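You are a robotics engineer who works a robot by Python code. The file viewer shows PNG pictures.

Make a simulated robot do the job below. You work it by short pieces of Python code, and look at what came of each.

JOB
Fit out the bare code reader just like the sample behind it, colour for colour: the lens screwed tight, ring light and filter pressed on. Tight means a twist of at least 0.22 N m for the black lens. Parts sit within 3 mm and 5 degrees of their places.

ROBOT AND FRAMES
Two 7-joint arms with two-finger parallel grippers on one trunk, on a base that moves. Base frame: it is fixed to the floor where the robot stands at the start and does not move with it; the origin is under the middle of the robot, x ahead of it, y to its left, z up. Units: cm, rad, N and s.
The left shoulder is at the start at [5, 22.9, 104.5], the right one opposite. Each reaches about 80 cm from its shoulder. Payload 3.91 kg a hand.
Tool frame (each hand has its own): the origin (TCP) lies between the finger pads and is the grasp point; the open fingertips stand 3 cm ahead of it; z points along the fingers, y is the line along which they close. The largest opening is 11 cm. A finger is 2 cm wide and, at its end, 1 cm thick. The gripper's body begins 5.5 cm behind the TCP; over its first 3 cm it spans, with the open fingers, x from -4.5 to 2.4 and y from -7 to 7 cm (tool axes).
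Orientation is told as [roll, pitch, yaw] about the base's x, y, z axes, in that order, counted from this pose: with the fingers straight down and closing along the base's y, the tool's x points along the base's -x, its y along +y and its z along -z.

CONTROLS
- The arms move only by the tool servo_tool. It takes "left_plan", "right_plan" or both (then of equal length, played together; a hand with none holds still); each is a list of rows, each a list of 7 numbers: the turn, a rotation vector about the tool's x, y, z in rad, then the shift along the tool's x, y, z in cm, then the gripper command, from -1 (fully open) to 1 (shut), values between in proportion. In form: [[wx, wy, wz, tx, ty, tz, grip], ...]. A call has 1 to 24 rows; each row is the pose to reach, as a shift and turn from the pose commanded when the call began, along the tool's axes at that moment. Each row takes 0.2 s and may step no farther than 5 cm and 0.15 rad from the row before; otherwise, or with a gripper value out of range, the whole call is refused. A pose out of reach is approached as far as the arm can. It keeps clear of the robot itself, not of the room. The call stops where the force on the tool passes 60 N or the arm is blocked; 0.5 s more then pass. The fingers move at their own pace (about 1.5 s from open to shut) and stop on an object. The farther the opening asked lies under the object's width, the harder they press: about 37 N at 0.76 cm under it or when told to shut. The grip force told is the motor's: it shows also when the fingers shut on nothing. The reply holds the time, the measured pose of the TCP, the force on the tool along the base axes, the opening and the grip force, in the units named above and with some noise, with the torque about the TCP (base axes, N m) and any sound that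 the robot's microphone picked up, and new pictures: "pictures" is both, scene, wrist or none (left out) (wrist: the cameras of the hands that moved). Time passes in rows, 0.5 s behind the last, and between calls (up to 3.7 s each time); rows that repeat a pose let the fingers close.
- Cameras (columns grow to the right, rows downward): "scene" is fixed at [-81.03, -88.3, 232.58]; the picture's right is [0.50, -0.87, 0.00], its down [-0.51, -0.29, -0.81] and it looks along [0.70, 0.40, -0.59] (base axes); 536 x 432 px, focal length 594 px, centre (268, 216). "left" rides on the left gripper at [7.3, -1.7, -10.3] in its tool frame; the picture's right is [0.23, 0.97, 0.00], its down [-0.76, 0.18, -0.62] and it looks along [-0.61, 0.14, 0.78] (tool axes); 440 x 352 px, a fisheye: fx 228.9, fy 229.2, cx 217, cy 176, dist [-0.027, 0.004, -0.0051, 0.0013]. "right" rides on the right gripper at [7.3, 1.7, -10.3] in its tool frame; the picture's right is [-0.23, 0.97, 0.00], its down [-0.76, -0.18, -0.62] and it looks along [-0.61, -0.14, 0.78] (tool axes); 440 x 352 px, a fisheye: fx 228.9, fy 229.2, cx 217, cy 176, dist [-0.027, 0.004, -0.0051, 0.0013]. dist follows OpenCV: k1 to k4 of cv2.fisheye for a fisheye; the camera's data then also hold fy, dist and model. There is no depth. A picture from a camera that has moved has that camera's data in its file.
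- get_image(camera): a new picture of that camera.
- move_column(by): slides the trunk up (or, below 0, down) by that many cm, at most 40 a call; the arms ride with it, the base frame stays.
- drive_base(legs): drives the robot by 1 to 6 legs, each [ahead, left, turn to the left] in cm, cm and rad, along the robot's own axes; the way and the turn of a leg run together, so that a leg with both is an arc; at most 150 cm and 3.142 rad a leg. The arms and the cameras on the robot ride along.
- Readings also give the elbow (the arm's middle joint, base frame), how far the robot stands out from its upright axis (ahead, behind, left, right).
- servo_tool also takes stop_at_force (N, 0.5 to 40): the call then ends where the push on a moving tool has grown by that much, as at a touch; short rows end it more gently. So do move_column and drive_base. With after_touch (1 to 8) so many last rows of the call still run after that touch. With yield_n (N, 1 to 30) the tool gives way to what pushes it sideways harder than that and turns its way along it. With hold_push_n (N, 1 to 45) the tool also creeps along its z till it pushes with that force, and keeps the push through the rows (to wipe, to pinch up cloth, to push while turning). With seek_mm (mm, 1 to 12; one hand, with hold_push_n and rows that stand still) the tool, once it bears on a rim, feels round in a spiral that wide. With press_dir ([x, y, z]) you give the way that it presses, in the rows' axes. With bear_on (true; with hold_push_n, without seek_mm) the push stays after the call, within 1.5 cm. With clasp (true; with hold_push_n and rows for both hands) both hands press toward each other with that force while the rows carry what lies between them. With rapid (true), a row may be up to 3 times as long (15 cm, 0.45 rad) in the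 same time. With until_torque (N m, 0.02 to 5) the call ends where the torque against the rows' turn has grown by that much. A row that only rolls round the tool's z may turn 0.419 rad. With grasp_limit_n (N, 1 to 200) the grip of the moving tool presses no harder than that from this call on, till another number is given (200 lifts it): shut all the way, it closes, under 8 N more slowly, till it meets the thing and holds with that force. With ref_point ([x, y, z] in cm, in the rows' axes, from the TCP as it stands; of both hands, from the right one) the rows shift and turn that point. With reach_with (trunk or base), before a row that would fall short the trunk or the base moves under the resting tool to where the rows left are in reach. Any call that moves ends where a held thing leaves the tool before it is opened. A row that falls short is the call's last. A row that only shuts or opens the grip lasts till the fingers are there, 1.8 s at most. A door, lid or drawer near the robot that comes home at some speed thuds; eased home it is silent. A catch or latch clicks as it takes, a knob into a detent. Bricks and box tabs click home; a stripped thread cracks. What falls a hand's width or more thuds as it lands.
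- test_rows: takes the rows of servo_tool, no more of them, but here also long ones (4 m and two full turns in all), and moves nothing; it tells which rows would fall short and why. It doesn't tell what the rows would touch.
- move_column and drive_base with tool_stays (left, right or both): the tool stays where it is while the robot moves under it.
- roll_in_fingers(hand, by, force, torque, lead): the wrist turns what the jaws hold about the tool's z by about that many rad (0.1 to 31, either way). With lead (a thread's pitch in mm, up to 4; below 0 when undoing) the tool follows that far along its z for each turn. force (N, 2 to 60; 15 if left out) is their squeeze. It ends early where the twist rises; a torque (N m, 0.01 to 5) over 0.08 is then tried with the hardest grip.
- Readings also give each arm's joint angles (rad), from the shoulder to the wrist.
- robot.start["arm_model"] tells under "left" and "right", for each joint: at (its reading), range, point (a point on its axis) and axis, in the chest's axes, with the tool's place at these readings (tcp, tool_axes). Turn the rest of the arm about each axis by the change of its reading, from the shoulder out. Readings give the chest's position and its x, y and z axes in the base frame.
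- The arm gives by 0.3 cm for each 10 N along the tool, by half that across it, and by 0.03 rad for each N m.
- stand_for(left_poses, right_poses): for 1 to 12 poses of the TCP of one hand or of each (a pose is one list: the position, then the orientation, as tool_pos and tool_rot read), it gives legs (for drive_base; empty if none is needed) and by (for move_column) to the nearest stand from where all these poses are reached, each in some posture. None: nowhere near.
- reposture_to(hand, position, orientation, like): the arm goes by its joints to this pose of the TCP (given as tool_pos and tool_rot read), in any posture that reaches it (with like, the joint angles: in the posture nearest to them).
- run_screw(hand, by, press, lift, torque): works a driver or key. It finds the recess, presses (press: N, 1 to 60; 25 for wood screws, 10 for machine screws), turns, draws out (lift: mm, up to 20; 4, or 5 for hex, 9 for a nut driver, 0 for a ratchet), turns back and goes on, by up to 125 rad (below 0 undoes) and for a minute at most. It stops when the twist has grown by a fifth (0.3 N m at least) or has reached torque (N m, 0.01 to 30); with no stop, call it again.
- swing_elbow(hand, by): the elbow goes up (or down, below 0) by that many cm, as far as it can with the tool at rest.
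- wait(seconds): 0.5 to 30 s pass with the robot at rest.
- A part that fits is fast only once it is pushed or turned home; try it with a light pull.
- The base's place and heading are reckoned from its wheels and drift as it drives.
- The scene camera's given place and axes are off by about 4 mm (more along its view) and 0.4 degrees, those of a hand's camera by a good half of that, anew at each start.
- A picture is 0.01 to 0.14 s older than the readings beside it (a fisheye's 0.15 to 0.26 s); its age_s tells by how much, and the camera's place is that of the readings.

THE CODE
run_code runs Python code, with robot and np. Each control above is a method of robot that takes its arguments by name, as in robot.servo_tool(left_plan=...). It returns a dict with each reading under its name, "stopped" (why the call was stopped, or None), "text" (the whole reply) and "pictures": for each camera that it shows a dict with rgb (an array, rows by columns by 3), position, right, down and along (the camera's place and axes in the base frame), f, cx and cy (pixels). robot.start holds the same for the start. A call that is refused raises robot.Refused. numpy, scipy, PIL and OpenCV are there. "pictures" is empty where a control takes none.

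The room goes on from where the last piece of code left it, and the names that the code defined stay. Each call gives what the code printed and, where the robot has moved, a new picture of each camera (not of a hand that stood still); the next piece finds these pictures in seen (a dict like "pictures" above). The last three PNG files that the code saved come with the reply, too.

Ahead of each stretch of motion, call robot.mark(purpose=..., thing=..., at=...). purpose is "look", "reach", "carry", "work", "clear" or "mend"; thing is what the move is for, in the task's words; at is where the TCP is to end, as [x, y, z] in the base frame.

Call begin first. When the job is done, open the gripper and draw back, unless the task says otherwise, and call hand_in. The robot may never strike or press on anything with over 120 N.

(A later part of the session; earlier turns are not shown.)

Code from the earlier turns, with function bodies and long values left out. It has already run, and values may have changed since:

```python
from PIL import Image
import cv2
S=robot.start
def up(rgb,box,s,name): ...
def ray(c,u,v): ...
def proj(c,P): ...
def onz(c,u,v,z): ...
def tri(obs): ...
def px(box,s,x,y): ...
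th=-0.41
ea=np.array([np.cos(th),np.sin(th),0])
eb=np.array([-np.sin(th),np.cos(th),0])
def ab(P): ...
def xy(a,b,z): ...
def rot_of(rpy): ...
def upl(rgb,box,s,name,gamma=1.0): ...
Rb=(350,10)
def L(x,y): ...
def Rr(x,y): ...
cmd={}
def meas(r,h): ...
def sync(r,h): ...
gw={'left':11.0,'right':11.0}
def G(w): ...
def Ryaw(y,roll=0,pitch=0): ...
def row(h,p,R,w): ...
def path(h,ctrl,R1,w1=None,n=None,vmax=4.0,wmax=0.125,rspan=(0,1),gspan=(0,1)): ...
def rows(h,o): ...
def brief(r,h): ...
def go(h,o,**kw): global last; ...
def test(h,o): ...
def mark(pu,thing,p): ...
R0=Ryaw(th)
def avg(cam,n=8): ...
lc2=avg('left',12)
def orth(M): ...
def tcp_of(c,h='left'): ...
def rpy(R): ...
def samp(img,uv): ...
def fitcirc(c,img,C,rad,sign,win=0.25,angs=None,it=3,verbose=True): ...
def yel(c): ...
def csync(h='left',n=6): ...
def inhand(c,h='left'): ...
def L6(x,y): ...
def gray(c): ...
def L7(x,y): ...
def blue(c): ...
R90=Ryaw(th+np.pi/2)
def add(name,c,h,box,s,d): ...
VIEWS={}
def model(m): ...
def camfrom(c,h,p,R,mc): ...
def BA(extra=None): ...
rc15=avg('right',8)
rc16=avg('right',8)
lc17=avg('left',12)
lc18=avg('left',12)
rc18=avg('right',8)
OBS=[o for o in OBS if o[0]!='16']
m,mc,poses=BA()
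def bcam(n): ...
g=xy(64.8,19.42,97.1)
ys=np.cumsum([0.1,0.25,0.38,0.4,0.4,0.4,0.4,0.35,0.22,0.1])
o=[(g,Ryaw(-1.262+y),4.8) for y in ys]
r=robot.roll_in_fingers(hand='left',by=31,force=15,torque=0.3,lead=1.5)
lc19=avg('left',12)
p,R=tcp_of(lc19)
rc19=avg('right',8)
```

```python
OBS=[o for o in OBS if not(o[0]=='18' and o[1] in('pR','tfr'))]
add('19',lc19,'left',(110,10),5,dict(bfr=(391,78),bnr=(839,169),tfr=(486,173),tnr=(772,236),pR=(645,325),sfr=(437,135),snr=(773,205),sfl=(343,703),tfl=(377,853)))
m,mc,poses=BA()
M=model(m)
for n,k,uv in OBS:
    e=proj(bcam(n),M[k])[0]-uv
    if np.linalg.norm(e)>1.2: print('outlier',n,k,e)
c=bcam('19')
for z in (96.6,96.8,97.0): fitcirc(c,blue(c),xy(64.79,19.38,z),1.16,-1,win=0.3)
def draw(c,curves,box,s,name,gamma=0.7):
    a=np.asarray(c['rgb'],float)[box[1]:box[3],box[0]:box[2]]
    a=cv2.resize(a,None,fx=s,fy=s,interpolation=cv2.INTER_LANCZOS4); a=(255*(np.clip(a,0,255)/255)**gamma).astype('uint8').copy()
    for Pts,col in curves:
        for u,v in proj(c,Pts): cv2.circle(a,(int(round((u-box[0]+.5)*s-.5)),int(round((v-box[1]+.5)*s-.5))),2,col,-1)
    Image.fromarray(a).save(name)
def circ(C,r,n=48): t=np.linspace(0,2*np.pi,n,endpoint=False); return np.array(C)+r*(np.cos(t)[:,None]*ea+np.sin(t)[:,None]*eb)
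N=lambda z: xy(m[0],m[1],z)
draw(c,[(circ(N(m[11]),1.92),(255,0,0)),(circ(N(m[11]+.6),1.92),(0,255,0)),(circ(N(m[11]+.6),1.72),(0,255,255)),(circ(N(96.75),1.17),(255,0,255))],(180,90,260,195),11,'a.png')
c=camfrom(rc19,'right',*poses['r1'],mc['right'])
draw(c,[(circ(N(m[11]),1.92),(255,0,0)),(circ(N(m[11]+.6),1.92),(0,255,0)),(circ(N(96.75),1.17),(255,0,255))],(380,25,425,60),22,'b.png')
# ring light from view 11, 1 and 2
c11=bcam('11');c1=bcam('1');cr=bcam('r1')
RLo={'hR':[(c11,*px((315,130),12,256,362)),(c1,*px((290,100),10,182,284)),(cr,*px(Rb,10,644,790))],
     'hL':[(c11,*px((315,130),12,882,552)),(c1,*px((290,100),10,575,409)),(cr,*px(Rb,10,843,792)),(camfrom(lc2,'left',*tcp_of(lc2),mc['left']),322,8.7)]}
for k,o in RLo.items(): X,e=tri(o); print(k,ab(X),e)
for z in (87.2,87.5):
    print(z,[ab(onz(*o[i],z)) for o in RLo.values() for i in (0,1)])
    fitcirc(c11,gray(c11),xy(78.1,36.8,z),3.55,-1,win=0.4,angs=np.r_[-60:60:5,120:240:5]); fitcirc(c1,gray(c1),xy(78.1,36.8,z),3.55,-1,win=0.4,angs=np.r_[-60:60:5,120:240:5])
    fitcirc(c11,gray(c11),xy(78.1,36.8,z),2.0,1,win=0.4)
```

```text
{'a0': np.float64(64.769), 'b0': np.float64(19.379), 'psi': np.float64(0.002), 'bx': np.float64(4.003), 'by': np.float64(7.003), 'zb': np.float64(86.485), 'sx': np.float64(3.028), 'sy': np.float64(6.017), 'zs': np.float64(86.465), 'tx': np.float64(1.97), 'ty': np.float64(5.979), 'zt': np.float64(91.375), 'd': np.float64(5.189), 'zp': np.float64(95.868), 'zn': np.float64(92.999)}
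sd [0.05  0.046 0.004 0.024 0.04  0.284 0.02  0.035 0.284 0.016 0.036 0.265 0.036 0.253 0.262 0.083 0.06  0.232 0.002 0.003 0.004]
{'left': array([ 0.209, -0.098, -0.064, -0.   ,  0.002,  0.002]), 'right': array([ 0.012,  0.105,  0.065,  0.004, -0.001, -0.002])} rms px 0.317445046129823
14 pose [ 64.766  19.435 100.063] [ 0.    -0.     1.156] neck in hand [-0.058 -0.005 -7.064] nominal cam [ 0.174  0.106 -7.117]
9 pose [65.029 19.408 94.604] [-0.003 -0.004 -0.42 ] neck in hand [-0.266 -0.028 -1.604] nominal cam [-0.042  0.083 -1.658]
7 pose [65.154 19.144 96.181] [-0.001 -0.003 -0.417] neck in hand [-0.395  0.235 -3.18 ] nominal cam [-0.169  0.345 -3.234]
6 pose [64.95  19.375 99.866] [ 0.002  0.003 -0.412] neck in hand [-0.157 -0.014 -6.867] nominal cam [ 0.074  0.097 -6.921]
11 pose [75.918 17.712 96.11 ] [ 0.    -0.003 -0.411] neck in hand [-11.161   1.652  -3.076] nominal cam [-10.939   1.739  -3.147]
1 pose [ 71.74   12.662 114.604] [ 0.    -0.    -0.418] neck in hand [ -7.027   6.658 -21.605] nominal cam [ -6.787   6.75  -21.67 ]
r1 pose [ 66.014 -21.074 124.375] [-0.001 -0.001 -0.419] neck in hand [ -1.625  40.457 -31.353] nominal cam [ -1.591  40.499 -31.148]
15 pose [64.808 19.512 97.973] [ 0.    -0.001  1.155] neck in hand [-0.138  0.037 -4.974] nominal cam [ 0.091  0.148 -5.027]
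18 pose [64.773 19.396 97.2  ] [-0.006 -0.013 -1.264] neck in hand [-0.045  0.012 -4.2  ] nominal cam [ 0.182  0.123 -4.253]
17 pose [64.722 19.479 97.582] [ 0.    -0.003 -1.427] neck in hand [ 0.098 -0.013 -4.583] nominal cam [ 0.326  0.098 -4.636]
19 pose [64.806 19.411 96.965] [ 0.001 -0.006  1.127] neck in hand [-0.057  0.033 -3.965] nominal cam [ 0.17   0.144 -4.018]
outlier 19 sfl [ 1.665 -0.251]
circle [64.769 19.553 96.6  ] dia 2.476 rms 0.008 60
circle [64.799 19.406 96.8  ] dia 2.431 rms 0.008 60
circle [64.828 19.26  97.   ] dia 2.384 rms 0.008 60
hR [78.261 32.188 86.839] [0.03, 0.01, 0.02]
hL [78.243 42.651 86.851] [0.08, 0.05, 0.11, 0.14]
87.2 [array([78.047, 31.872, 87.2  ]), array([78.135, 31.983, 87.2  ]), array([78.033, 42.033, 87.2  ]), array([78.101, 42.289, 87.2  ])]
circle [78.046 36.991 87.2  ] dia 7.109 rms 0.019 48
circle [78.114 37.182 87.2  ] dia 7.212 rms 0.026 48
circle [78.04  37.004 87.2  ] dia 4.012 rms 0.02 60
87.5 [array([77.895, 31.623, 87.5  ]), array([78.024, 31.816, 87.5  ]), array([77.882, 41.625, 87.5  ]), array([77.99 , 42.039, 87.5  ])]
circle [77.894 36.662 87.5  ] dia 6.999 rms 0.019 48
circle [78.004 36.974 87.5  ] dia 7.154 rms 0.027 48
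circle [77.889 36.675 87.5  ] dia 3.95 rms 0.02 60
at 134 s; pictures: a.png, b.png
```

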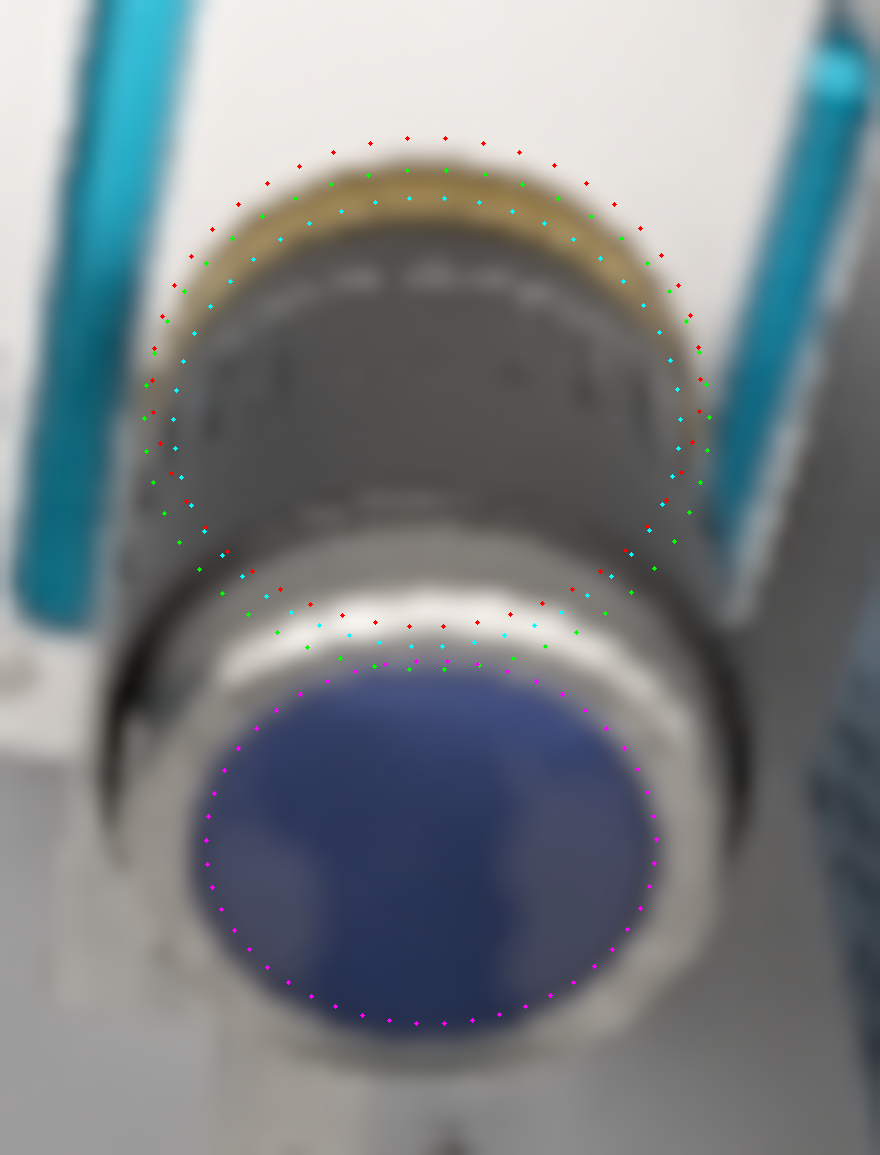

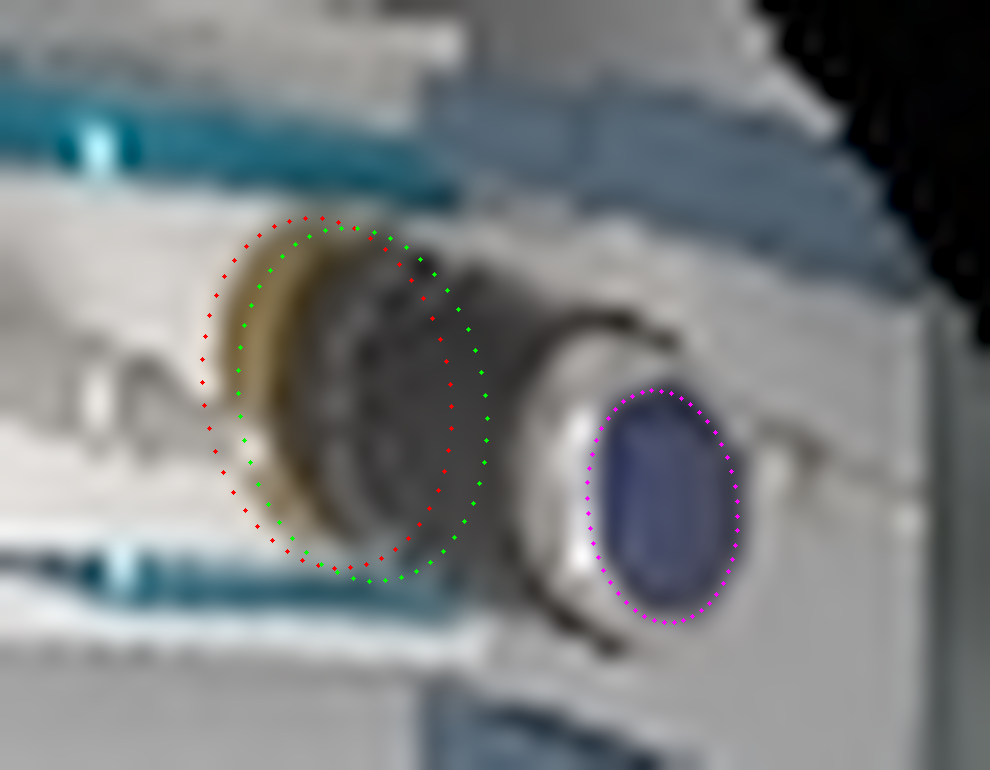

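```python
print('driver',ab(onz(c1,*px((0,40),3,1105,150),87)),ab(onz(c1,*px((0,40),3,1165,228),87)))
cmd['left']=(xy(64.8,19.45,96.95),rot_of([0.0005,-0.007,1.127])); gw['left']=5.4
o=path('left',[xy(64.8,19.45,103),xy(70,26,105),xy(78,37,102),xy(78.2,37.35,93.0)],R90,w1=9.2,vmax=3.6,gspan=(0.15,0.8))
for x in o: print(ab(x[0]))
test('left',o)
mark("reach","ring light",xy(78.2,37.35,89.05))
go('left',o)
lc20=avg('left',12); p,R=tcp_of(lc20); print(ab(p),rpy(R))
upl(lc20['rgb'],(110,10,330,230),5,'a.png',1.0)
```

```text
driver [66.104 41.713 87.   ] [69.085 50.324 87.   ]
[64.833 19.492 98.083]
[65.065 19.785 99.86 ]
[ 65.825  20.754 101.872]
[ 67.306  22.661 103.265]
[ 69.18   25.104 103.759]
[ 71.176  27.746 103.705]
[ 73.172  30.427 103.254]
[ 75.03   32.95  102.202]
[ 76.534  35.011 100.42 ]
[77.498 36.345 98.15 ]
[77.972 37.013 95.922]
[78.153 37.276 94.132]
[78.2  37.35 93.  ]
every row is in reach
t 137.3 stopped None | ab [78.09  37.484 92.95 ] rot [-0.001, 0.003, 1.166] F [-0.2, -0.3, -0.2] T [0.01, -0.02, -0.02] w 9.2 gf 0.0
  joints [1.792, 1.108, -1.627, 1.665, -1.456, 1.703, -0.997] elbow ab [ 51.827  51.802 107.87 ] chest [29.68, -10.49, 104.51]
   ["left joints allow a turn about the tool's z of: [1.92, -4.014]"]
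[78.194 37.445 92.912] [-0.     0.004  1.165]
at 137 s; pictures: scene, left, a.png
```

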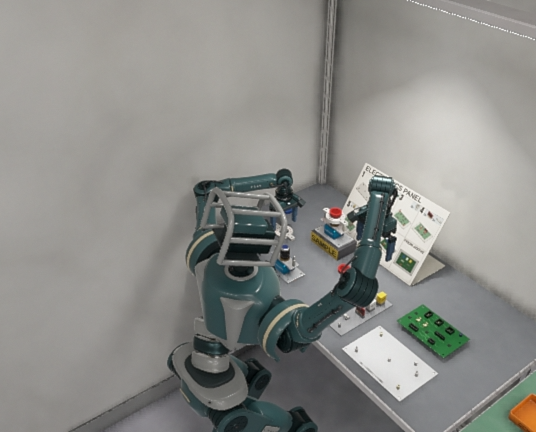

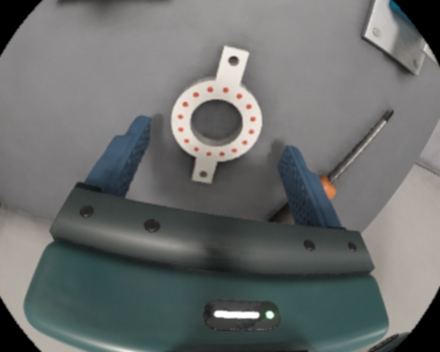

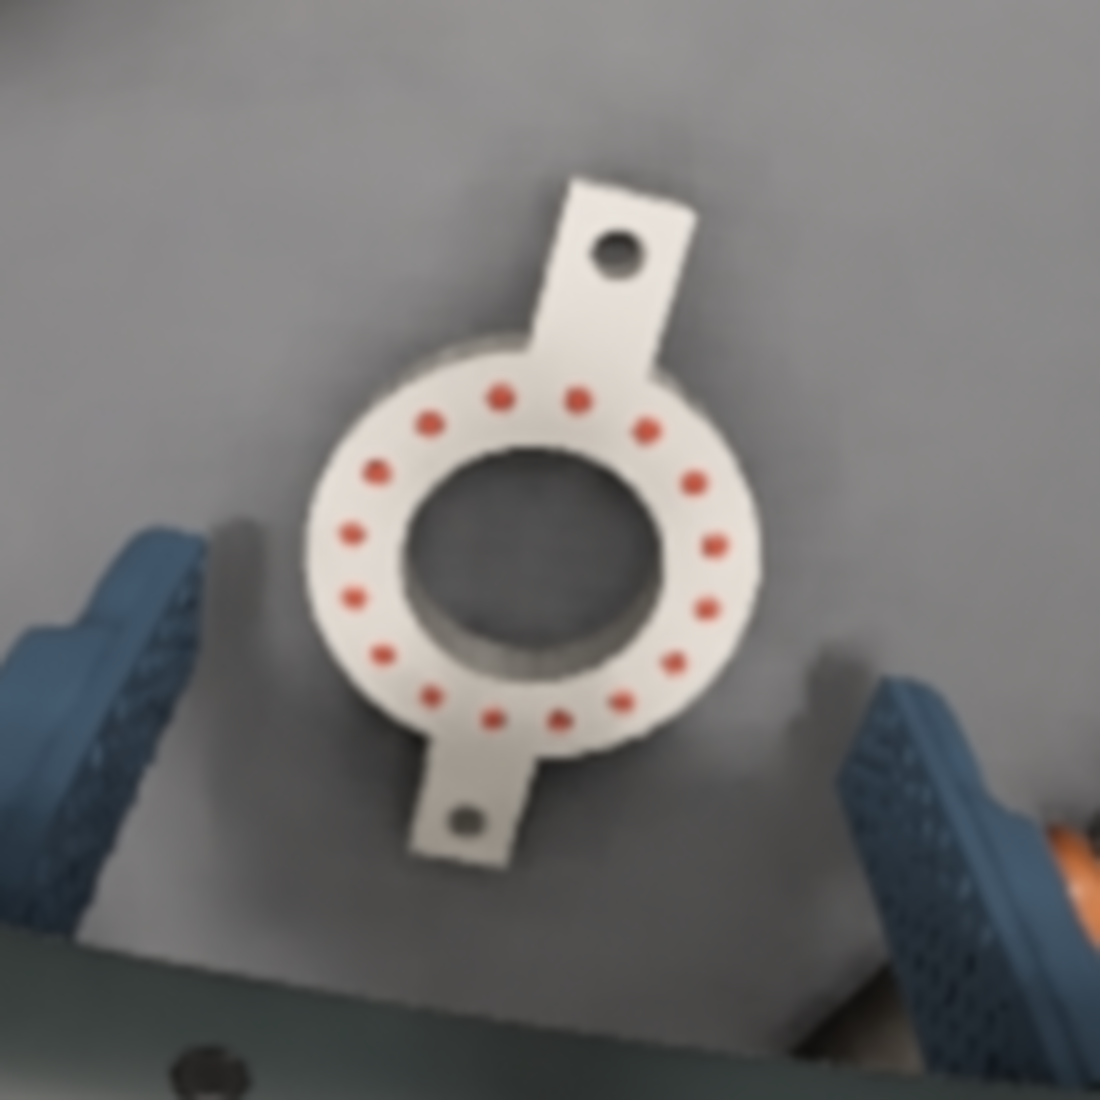

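```python
print('table corner',ab(onz(c1,427,65,85.9)),ab(onz(c1,390,150,85.9)))
def ihc(c): return camfrom(c,'left',np.zeros(3),R0,mc['left'])
ih=ihc(lc20)
def rl_fit(ih,c,z,C=(0,0),d=5.2):
    g=gray(c)
    Ci,ri,_=fitcirc(ih,g,xy(C[0],C[1],z),2.02,1,win=0.3)
    Co,ro,_=fitcirc(ih,g,Ci,3.6,-1,win=0.25,angs=np.r_[25:70:5,-70:-20:5,110:155:5,205:250:5])
    h1,_,_=fitcirc(ih,g,Ci-d*ea,0.32,1,win=0.2); h2,_,_=fitcirc(ih,g,Ci+d*ea,0.32,1,win=0.2)
    print('spacing',np.linalg.norm(h2-h1),'mid',ab((h1+h2)/2),'angle',np.arctan2((h2-h1)@eb,(h2-h1)@ea))
for z in (-5.8,-6.0,-6.2): print(z); rl_fit(ih,lc20,z,(0,-0.1))
```

```text
table corner [52.35  57.594 85.9  ] [76.901 58.313 85.9  ]
-5.8
circle [-0.07  -0.149 -5.8  ] dia 4.092 rms 0.012 60
circle [-0.063 -0.148 -5.8  ] dia 7.124 rms 0.013 37
circle [-5.188 -0.11  -5.8  ] dia 0.713 rms 0.007 60
circle [ 5.01  -0.194 -5.8  ] dia 0.654 rms 0.009 60
spacing 10.198722046690273 mid [-0.089 -0.152 -5.8  ] angle -0.008199434990029661
-6.0
circle [ 0.022 -0.127 -6.   ] dia 4.142 rms 0.012 60
circle [ 0.028 -0.129 -6.   ] dia 7.213 rms 0.013 37
circle [-5.159 -0.089 -6.   ] dia 0.721 rms 0.007 60
circle [ 5.166 -0.174 -6.   ] dia 0.662 rms 0.009 60
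spacing 10.325072350772208 mid [ 0.003 -0.131 -6.   ] angle -0.008176351759035576
-6.2
circle [ 0.114 -0.107 -6.2  ] dia 4.194 rms 0.012 60
circle [ 0.121 -0.108 -6.2  ] dia 7.301 rms 0.013 37
circle [-5.13  -0.069 -6.2  ] dia 0.731 rms 0.008 60
circle [ 5.321 -0.154 -6.2  ] dia 0.67 rms 0.009 60
spacing 10.451425575675763 mid [ 0.096 -0.111 -6.2  ] angle -0.008131622888481712
at 137 s; pictures: none, as the robot has not moved
```

```python
Rg=Ryaw(th+np.pi/2-0.008)
g=xy(78.32,37.4,89.1)
o=path('left',[g],Rg,w1=8.4,vmax=1.2)
go('left',o)
go('left',[(g,Rg,0)]*3,grasp_limit_n=37)
lc21=avg('left',12); p,R=tcp_of(lc21); print(ab(p),rpy(R))
for z in (-2.0,-2.2): print(z); rl_fit(ihc(lc21),lc21,z,(0,0))
upl(lc21['rgb'],(110,20,330,240),5,'a.png',1.0)
```

```text
t 138.7 stopped None | ab [78.231 37.513 89.16 ] rot [0.001, 0.001, 1.156] F [0.5, -0.3, 0.7] T [-0.01, 0.01, 0.04] w 8.45 gf 0.1
  joints [1.717, 1.121, -1.648, 1.681, -1.499, 1.618, -1.009] elbow ab [ 52.152  52.183 106.37 ] chest [29.67, -10.49, 104.51]
   ["left joints allow a turn about the tool's z of: [1.92, -4.014]"]
t 139.9 stopped None | ab [78.236 37.526 89.15 ] rot [-0.001, 0.001, 1.156] F [0.5, 0.4, 0.5] T [0.0, 0.02, 0.01] w 7.08 gf 37.8
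  joints [1.717, 1.121, -1.648, 1.681, -1.499, 1.618, -1.009] elbow ab [ 51.84   51.797 106.7  ] chest [29.68, -10.49, 104.5]
   ['left_mean force: [0.11, -0.01, 0.01]', 'right_mean force: [0.16, 0.19, 0.06]', "left joints allow a turn about the tool's z of: [1.92, -4.014]"]
[78.336 37.663 89.124] [-0.     0.002  1.155]
-2.0
circle [-0.116 -0.012 -2.   ] dia 4.156 rms 0.01 60
circle [-0.119 -0.008 -2.   ] dia 7.186 rms 0.01 37
circle [-5.289 -0.014 -2.   ] dia 0.753 rms 0.007 60
circle [ 5.02   0.007 -2.   ] dia 0.728 rms 0.011 60
spacing 10.308156967133968 mid [-0.134 -0.003 -2.   ] angle 0.0020343651945625867
-2.2
circle [ 0.004  0.017 -2.2  ] dia 4.225 rms 0.011 60
circle [ 0.002  0.022 -2.2  ] dia 7.302 rms 0.01 37
circle [-5.252  0.015 -2.2  ] dia 0.765 rms 0.007 60
circle [ 5.223  0.037 -2.2  ] dia 0.739 rms 0.011 60
spacing 10.475430658659123 mid [-0.014  0.026 -2.2  ] angle 0.0021371997758335617
at 140 s; pictures: scene, left, a.png
```

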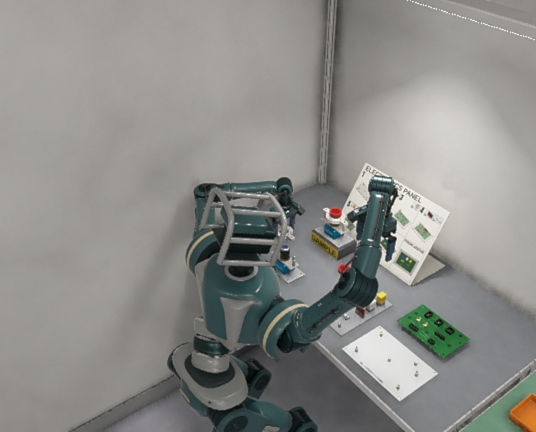

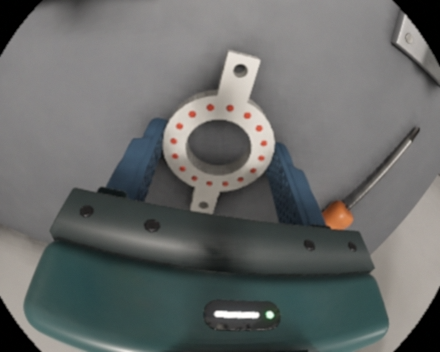

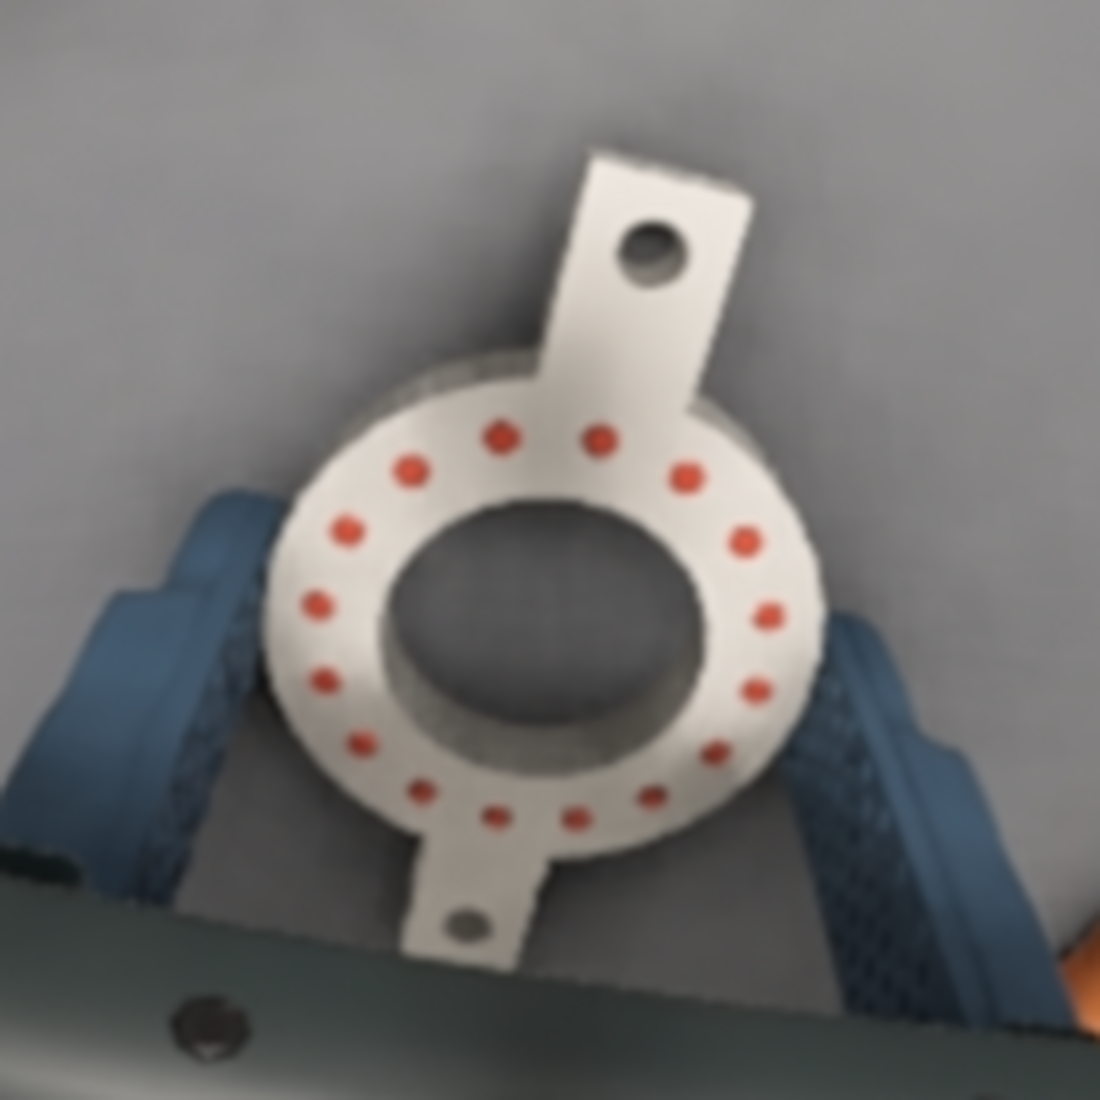

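```python
cmd['left']=(xy(78.3,37.55,89.13),Ryaw(1.1555))
o=path('left',[xy(78.2,37.4,98),xy(73,30,104.5),xy(65,19.8,104),xy(64.78,19.45,100.9)],R90,vmax=3.6)
for x in o: print(ab(x[0]))
test('left',o)
mark("carry","ring light",xy(64.78,19.45,97.5))
go('left',o)
lc22=avg('left',12); p,R=tcp_of(lc22); print(ab(p),rpy(R))
for z in (-2.1,): print(z); rl_fit(ihc(lc22),lc22,z,(0,0))
upl(lc22['rgb'],(110,10,330,230),5,'a.png',1.0)
```

```text
[78.268 37.504 90.376]
[78.131 37.307 92.391]
[77.75  36.768 94.96 ]
[76.936 35.626 97.742]
[ 75.551  33.706 100.214]
[ 73.702  31.183 101.964]
[ 71.649  28.434 103.02 ]
[ 69.595  25.733 103.556]
[ 67.694  23.258 103.597]
[ 66.107  21.198 103.098]
[ 65.076  19.853 102.025]
[ 64.78  19.45 100.9 ]
every row is in reach
t 142.7 stopped None | ab [ 64.654  19.378 100.81 ] rot [-0.003, -0.004, 1.164] F [-0.2, 0.2, -1.2] T [-0.04, 0.0, 0.02] w 7.08 gf 37.2
  joints [1.99, 0.876, -1.482, 2.155, -1.117, 1.756, -0.225] elbow ab [ 56.101  47.161 113.42 ] chest [29.76, -10.44, 104.64]
   ["left joints allow a turn about the tool's z of: [2.793, -3.665]"]
[ 64.651  19.305 100.885] [-0.002 -0.002  1.164]
-2.1
circle [-0.05   0.012 -2.1  ] dia 4.187 rms 0.062 60
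circle [-0.116  0.041 -2.1  ] dia 7.179 rms 0.092 37
circle [-5.292 -0.017 -2.1  ] dia 0.795 rms 0.009 60
circle [ 5.11   0.001 -2.1  ] dia 0.731 rms 0.01 60
spacing 10.401459468900534 mid [-0.091 -0.008 -2.1  ] angle 0.0017575742215436645
at 143 s; pictures: scene, left, a.png
```

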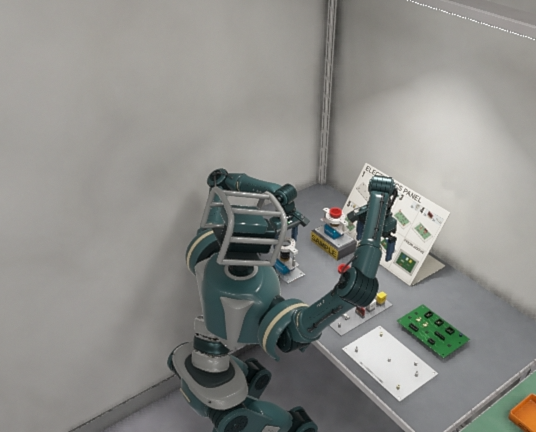

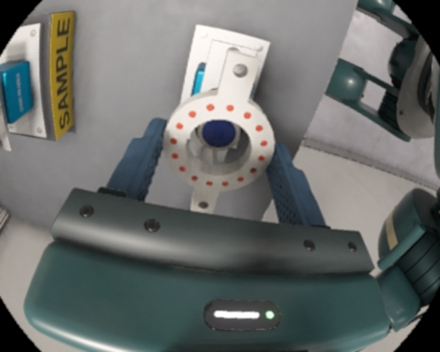

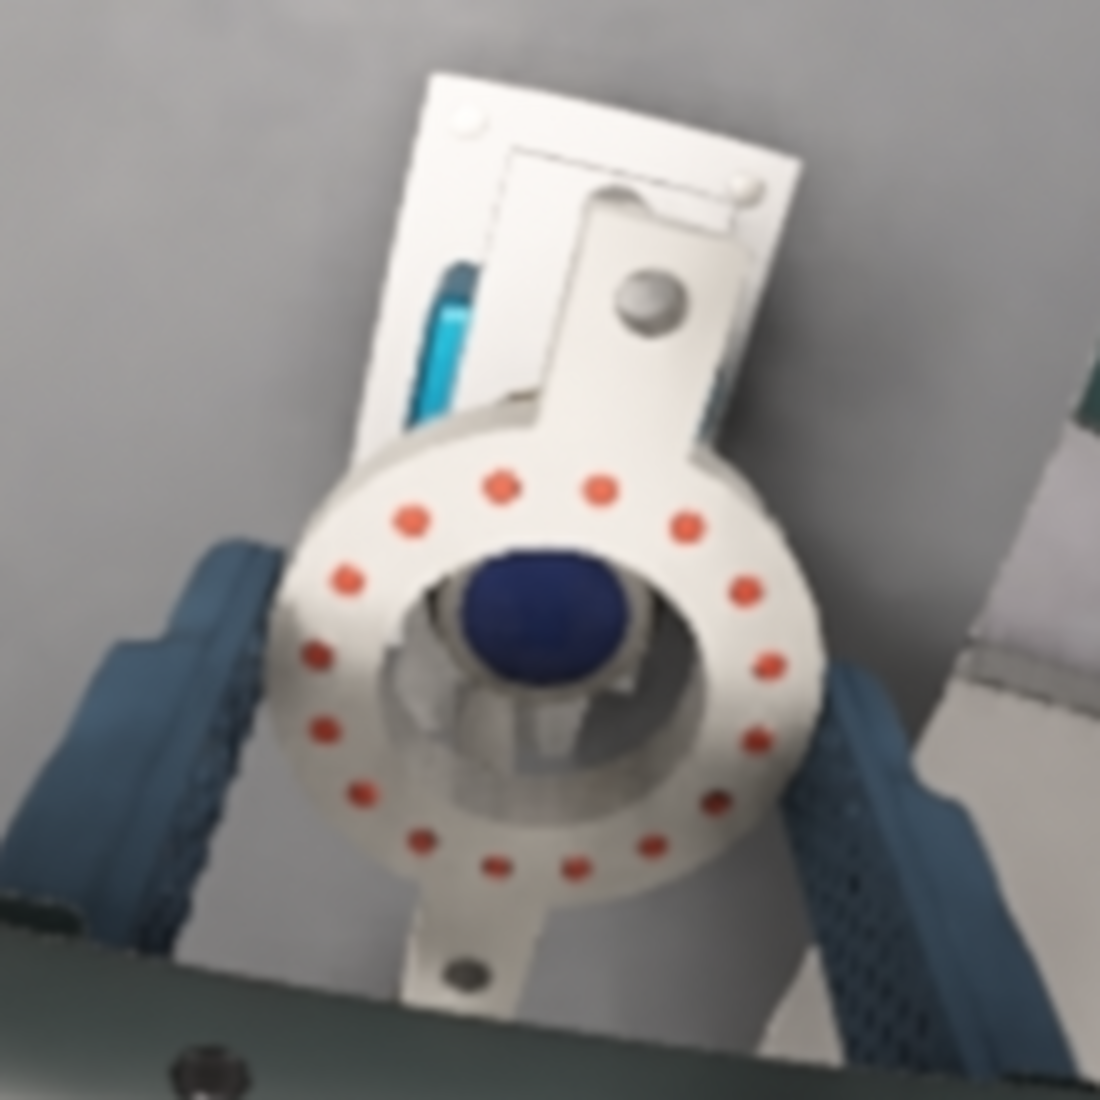

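```python
add('22',lc22,'left',(110,10),5,dict(bfr=(431,70),bnr=(804,161),tfr=(512,148),sfr=(467,119),snr=(743,188)))
m,mc,poses=BA()
def inh(n,X): p,R=poses[n]; return ab(R0@(R.T@(X-p)))
M=model(m)
print('pR',inh('22',M['pR']),'pL',inh('22',M['pL']))
ih=ihc(lc22)
for z in (-3.9,-4.05,-4.2): fitcirc(ih,blue(lc22),xy(0,0,z),1.2,-1,win=0.3,angs=np.r_[-110:110:5])
rl_fit(ihc(lc21),lc21,-2.1)
```

```text
{'a0': np.float64(64.774), 'b0': np.float64(19.357), 'psi': np.float64(0.002), 'bx': np.float64(4.001), 'by': np.float64(7.002), 'zb': np.float64(86.481), 'sx': np.float64(3.024), 'sy': np.float64(6.021), 'zs': np.float64(86.447), 'tx': np.float64(1.968), 'ty': np.float64(5.98), 'zt': np.float64(91.366), 'd': np.float64(5.189), 'zp': np.float64(95.863), 'zn': np.float64(92.995)}
sd [0.048 0.046 0.004 0.024 0.04  0.285 0.02  0.035 0.285 0.016 0.036 0.266 0.036 0.254 0.263 0.082 0.06  0.233 0.002 0.003 0.004]
{'left': array([ 0.198, -0.121, -0.068, -0.   ,  0.001,  0.002]), 'right': array([ 0.009,  0.098,  0.07 ,  0.004, -0.001, -0.002])} rms px 0.31938086701988644
14 pose [ 64.751  19.403 100.051] [ 0.    -0.     1.156] neck in hand [-0.047 -0.024 -7.056] nominal cam [ 0.173  0.106 -7.113]
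9 pose [65.024 19.407 94.594] [-0.003 -0.004 -0.42 ] neck in hand [-0.256 -0.048 -1.598] nominal cam [-0.043  0.083 -1.656]
7 pose [65.149 19.143 96.17 ] [-0.001 -0.003 -0.417] neck in hand [-0.385  0.215 -3.174] nominal cam [-0.171  0.345 -3.232]
6 pose [64.944 19.373 99.855] [ 0.002  0.003 -0.412] neck in hand [-0.148 -0.033 -6.86 ] nominal cam [ 0.073  0.097 -6.918]
11 pose [75.909 17.71  96.1  ] [ 0.    -0.003 -0.411] neck in hand [-11.147   1.632  -3.07 ] nominal cam [-10.936   1.741  -3.145]
1 pose [ 71.734  12.66  114.597] [ 0.    -0.    -0.418] neck in hand [ -7.016   6.64  -21.602] nominal cam [ -6.787   6.752 -21.672]
r1 pose [ 66.015 -21.075 124.375] [-0.001 -0.001 -0.419] neck in hand [ -1.621  40.436 -31.356] nominal cam [ -1.592  40.493 -31.139]
15 pose [64.792 19.48  97.958] [ 0.    -0.001  1.155] neck in hand [-0.127  0.017 -4.963] nominal cam [ 0.091  0.147 -5.021]
18 pose [64.787 19.397 97.188] [-0.006 -0.013 -1.264] neck in hand [-0.035 -0.009 -4.193] nominal cam [ 0.181  0.122 -4.251]
17 pose [64.738 19.477 97.572] [ 0.    -0.003 -1.427] neck in hand [ 0.109 -0.034 -4.577] nominal cam [ 0.326  0.097 -4.634]
19 pose [64.789 19.378 96.952] [ 0.001 -0.006  1.127] neck in hand [-0.046  0.013 -3.957] nominal cam [ 0.17   0.144 -4.014]
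22 pose [ 64.788  19.439 100.97 ] [-0.002 -0.003  1.164] neck in hand [-0.103  0.027 -7.975] nominal cam [ 0.119  0.157 -8.033]
pR [-5.284  0.028 -5.093] pL [ 5.093  0.018 -5.121]
circle [-0.305 -0.046 -3.9  ] dia 2.329 rms 0.008 44
circle [-0.229 -0.028 -4.05 ] dia 2.356 rms 0.008 44
circle [-0.153 -0.009 -4.2  ] dia 2.38 rms 0.008 44
circle [-0.042 -0.017 -2.1  ] dia 4.192 rms 0.01 60
circle [-0.044 -0.012 -2.1  ] dia 7.247 rms 0.01 37
circle [-5.259 -0.021 -2.1  ] dia 0.76 rms 0.007 60
circle [ 5.137  0.004 -2.1  ] dia 0.734 rms 0.011 60
spacing 10.396079533437062 mid [-0.061 -0.009 -2.1  ] angle 0.002349998181102207
at 143 s; pictures: none, as the robot has not moved
```

```python
Rp=Ryaw(th+np.pi/2-0.002)
o=[(xy(64.76,19.42,z),Rp,0) for z in (100.4,99.9,99.45,99.1,98.8,98.55,98.3,98.05,97.8,97.55,97.3,97.1)]
go('left',o,stop_at_force=5)
lc23=avg('left',12); p,R=tcp_of(lc23); print(ab(p),rpy(R))
upl(lc23['rgb'],(110,10,330,230),5,'a.png',1.0)
rc23=avg('right',8)
upl(rc23['rgb'],(365,20,435,70),14,'b.png',1.0)
```

```text
t 144.4 stopped stopped in row 6 (left hand): the force on the tool changed by as much as was asked; the commanded pose now lies on the row's line, as far along as the tool got | ab [64.672 19.211 99.25 ] rot [-0.003, -0.002, 1.164] F [-0.3, -0.1, 0.7] T [-0.01, 0.01, -0.02] w 7.08 gf 36.9
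  joints [1.977, 0.883, -1.518, 2.18, -1.148, 1.717, -0.225] elbow ab [ 56.203  47.554 113.28 ] chest [29.75, -10.44, 104.62]
   ["left joints allow a turn about the tool's z of: [2.793, -3.665]", "stopped in row 6 (left hand): the force on the tool changed by as much as was asked; the commanded pose now lies on the row's line, as far along as the tool got"]
[64.657 19.241 99.305] [-0.004  0.001  1.164]
at 144 s; pictures: scene, left, a.png, b.png
```

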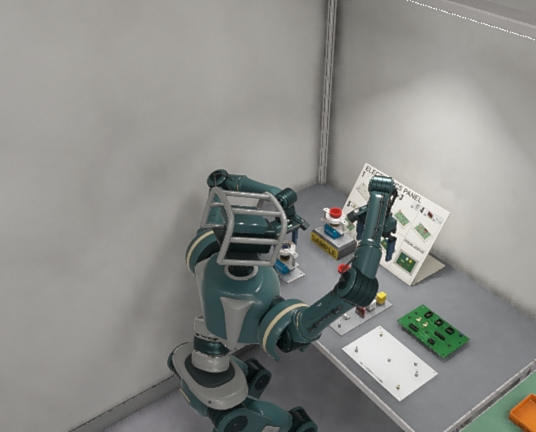

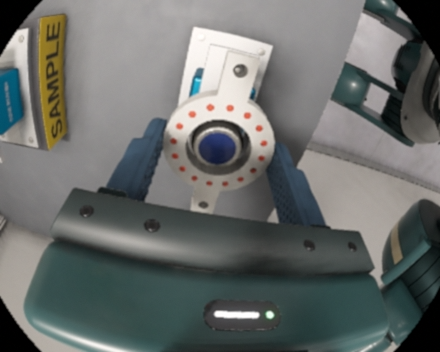

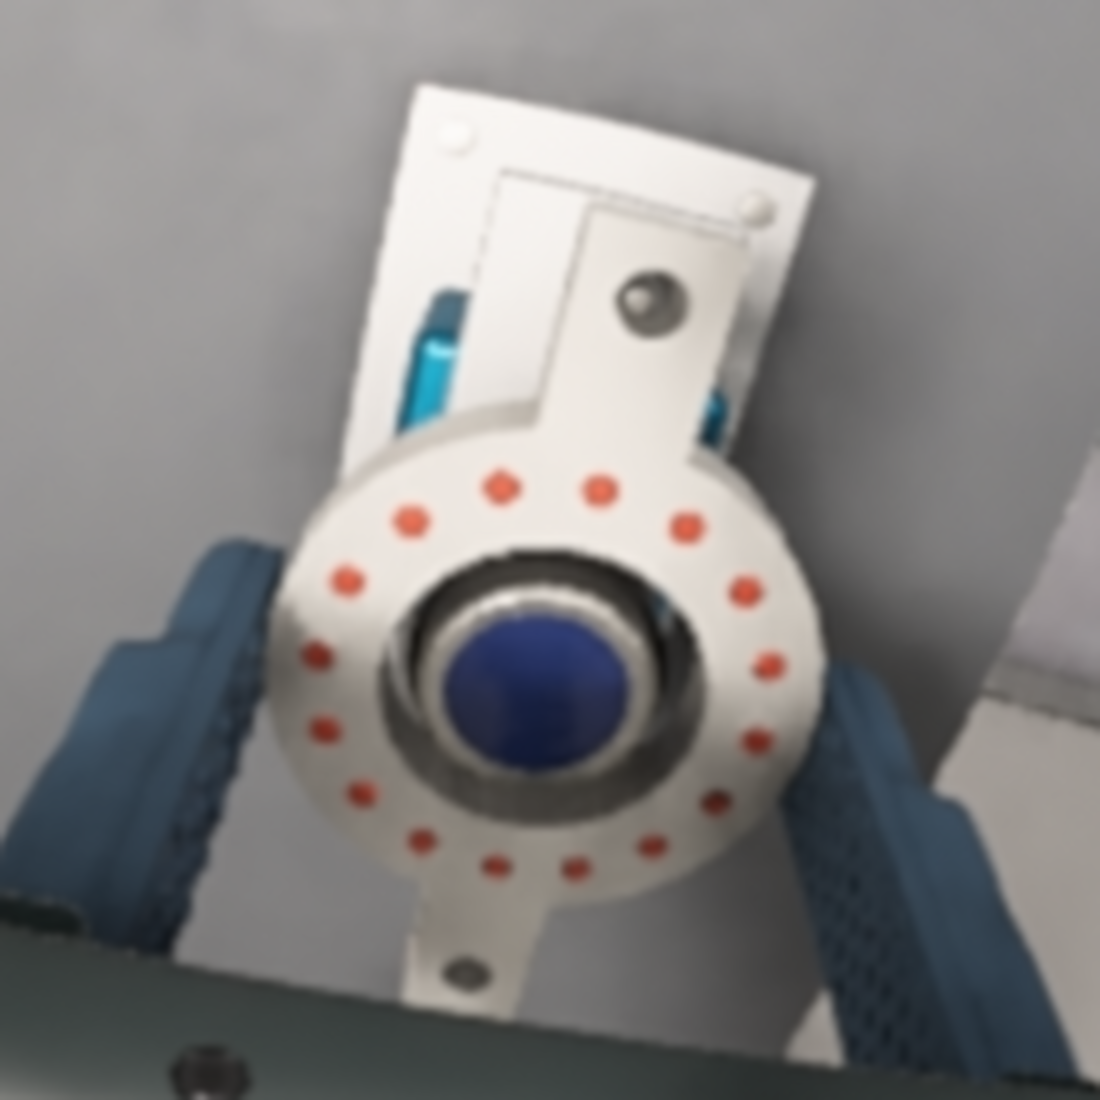

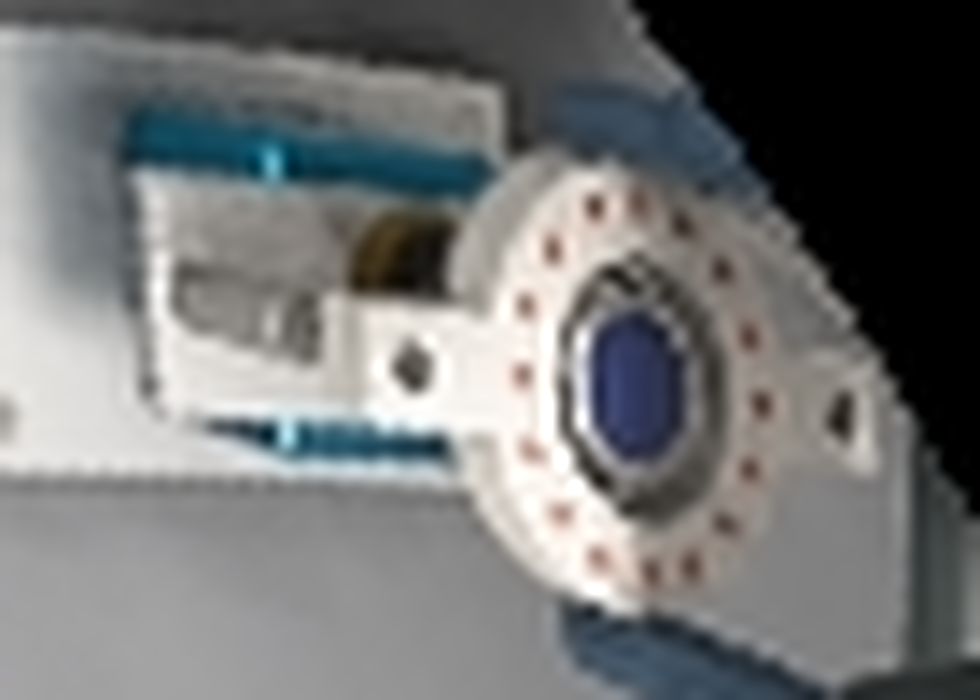

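```python
add('23',lc23,'left',(110,10),5,dict(bfr=(417,82),bnr=(817,178),tfr=(501,170),sfr=(455,135),snr=(756,208),pR=(636,299)))
m,mc,poses=BA()
M=model(m)
print('pR',inh('23',M['pR']),'pL',inh('23',M['pL']))
ih=ihc(lc23)
for z in (-2.3,-2.45,-2.6): fitcirc(ih,blue(lc23),xy(0,0,z),1.2,-1,win=0.3)
rl_fit(ih,lc23,-2.1)
print('tip',ab(onz(ih,*px((110,10),5,636,299),-3.35)))
upl(lc23['rgb'],(225,55,255,85),25,'a.png',1.0)
```

```text
{'a0': np.float64(64.765), 'b0': np.float64(19.356), 'psi': np.float64(0.002), 'bx': np.float64(4.001), 'by': np.float64(7.003), 'zb': np.float64(86.483), 'sx': np.float64(3.025), 'sy': np.float64(6.023), 'zs': np.float64(86.446), 'tx': np.float64(1.968), 'ty': np.float64(5.979), 'zt': np.float64(91.37), 'd': np.float64(5.188), 'zp': np.float64(95.865), 'zn': np.float64(92.997)}
sd [0.045 0.043 0.004 0.024 0.039 0.284 0.02  0.035 0.284 0.015 0.036 0.265 0.035 0.253 0.262 0.08  0.058 0.232 0.001 0.003 0.004]
{'left': array([ 0.207, -0.13 , -0.065, -0.001,  0.001,  0.002]), 'right': array([ 0.013,  0.096,  0.068,  0.004, -0.001, -0.002])} rms px 0.31231869206889473
14 pose [ 64.739  19.409 100.055] [ 0.    -0.     1.156] neck in hand [-0.054 -0.028 -7.058] nominal cam [ 0.173  0.107 -7.113]
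9 pose [65.024 19.412 94.597] [-0.003 -0.004 -0.42 ] neck in hand [-0.264 -0.055 -1.599] nominal cam [-0.044  0.083 -1.655]
7 pose [65.148 19.147 96.174] [-0.001 -0.003 -0.417] neck in hand [-0.393  0.209 -3.176] nominal cam [-0.171  0.346 -3.232]
6 pose [64.943 19.377 99.86 ] [ 0.002  0.003 -0.412] neck in hand [-0.154 -0.038 -6.863] nominal cam [ 0.073  0.098 -6.918]
11 pose [75.908 17.712 96.108] [ 0.    -0.003 -0.411] neck in hand [-11.155   1.628  -3.076] nominal cam [-10.936   1.744  -3.148]
1 pose [ 71.732  12.659 114.6  ] [ 0.    -0.    -0.418] neck in hand [ -7.021   6.639 -21.603] nominal cam [ -6.787   6.753 -21.672]
r1 pose [ 66.014 -21.075 124.375] [-0.001 -0.001 -0.419] neck in hand [ -1.629  40.435 -31.354] nominal cam [ -1.592  40.493 -31.139]
15 pose [64.777 19.486 97.964] [ 0.    -0.001  1.155] neck in hand [-0.133  0.011 -4.966] nominal cam [ 0.091  0.148 -5.022]
18 pose [64.785 19.393 97.196] [-0.006 -0.013 -1.264] neck in hand [-0.041 -0.014 -4.199] nominal cam [ 0.183  0.124 -4.254]
17 pose [64.738 19.473 97.578] [ 0.    -0.003 -1.427] neck in hand [ 0.102 -0.039 -4.581] nominal cam [ 0.326  0.098 -4.636]
19 pose [64.775 19.385 96.957] [ 0.    -0.006  1.127] neck in hand [-0.052  0.007 -3.96 ] nominal cam [ 0.171  0.145 -4.015]
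22 pose [ 64.776  19.443 100.973] [-0.002 -0.003  1.164] neck in hand [-0.109  0.024 -7.976] nominal cam [ 0.12   0.159 -8.032]
23 pose [64.699 19.225 99.274] [-0.003  0.001  1.164] neck in hand [ 0.135 -0.044 -6.277] nominal cam [ 0.361  0.092 -6.332]
pR [-5.055 -0.048 -3.412] pL [ 5.321 -0.061 -3.406]
circle [ 0.05  -0.084 -2.3  ] dia 2.38 rms 0.008 60
circle [ 0.14  -0.062 -2.45 ] dia 2.409 rms 0.009 60
circle [ 0.23  -0.042 -2.6  ] dia 2.437 rms 0.009 60
circle [-0.049 -0.017 -2.1  ] dia 4.174 rms 0.047 60
circle [-0.144  0.053 -2.1  ] dia 7.128 rms 0.091 37
circle [-5.272 -0.027 -2.1  ] dia 0.775 rms 0.007 60
circle [ 5.1   -0.023 -2.1  ] dia 0.736 rms 0.014 60
spacing 10.3727673082772 mid [-0.086 -0.025 -2.1  ] angle 0.000422234590758523
tip [-5.061 -0.049 -3.35 ]
at 144 s; pictures: a.png
```

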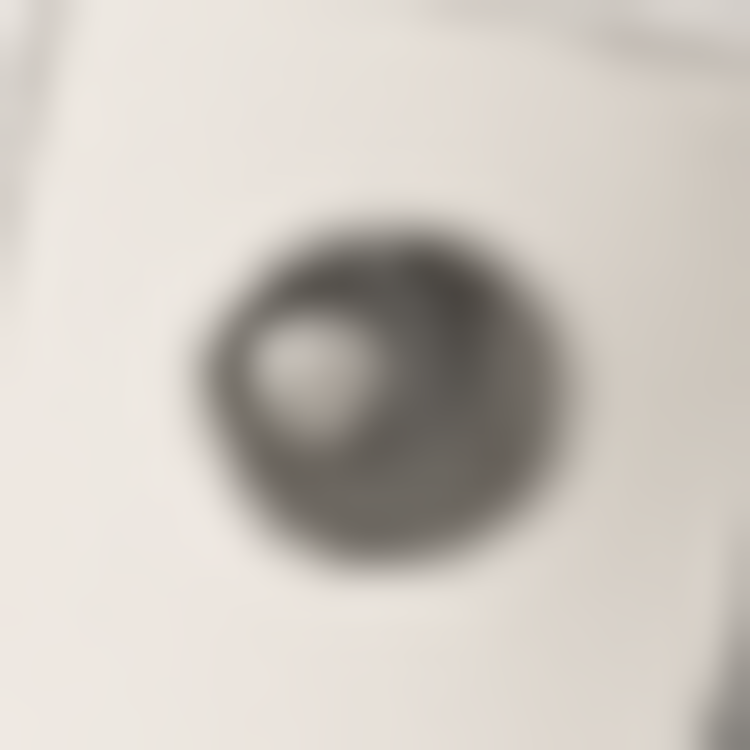

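```python
plan=[[0,0,0,-0.19,-0.03,-0.05,1],[0,0,0,-0.19,-0.03,0.05,1]]+[[0,0,0,-0.19,-0.03,float(z),1] for z in (0.25,0.45,0.7,0.95,1.2,1.45,1.7,1.95,2.2)]
r=robot.servo_tool(left_plan=plan,stop_at_force=6); last=r; brief(r,'left')
lc24=avg('left',12); p,R=tcp_of(lc24); print(ab(p),rpy(R))
upl(lc24['rgb'],(110,10,330,230),5,'a.png',1.0)
rc24=avg('right',8)
upl(rc24['rgb'],(365,20,435,70),14,'b.png',1.0)
```

```text
t 147.2 stopped stopped in row 11 (left hand): the force on the tool changed by as much as was asked; the commanded pose now lies on the row's line, as far along as the tool got | ab [64.801 19.616 97.5  ] rot [-0.001, -0.002, 1.164] F [0.9, 0.3, -0.4] T [0.06, 0.1, -0.04] w 7.08 gf 36.2
  joints [1.939, 0.901, -1.536, 2.206, -1.194, 1.693, -0.227] elbow ab [ 56.214  47.93  112.25 ] chest [29.76, -10.45, 104.62]
   ["left joints allow a turn about the tool's z of: [2.793, -3.316]", 'heard: snap', "stopped in row 11 (left hand): the force on the tool changed by as much as was asked; the commanded pose now lies on the row's line, as far along as the tool got"]
[64.728 19.65  97.452] [-0.    -0.     1.164]
at 147 s; pictures: scene, left, a.png, b.png
```

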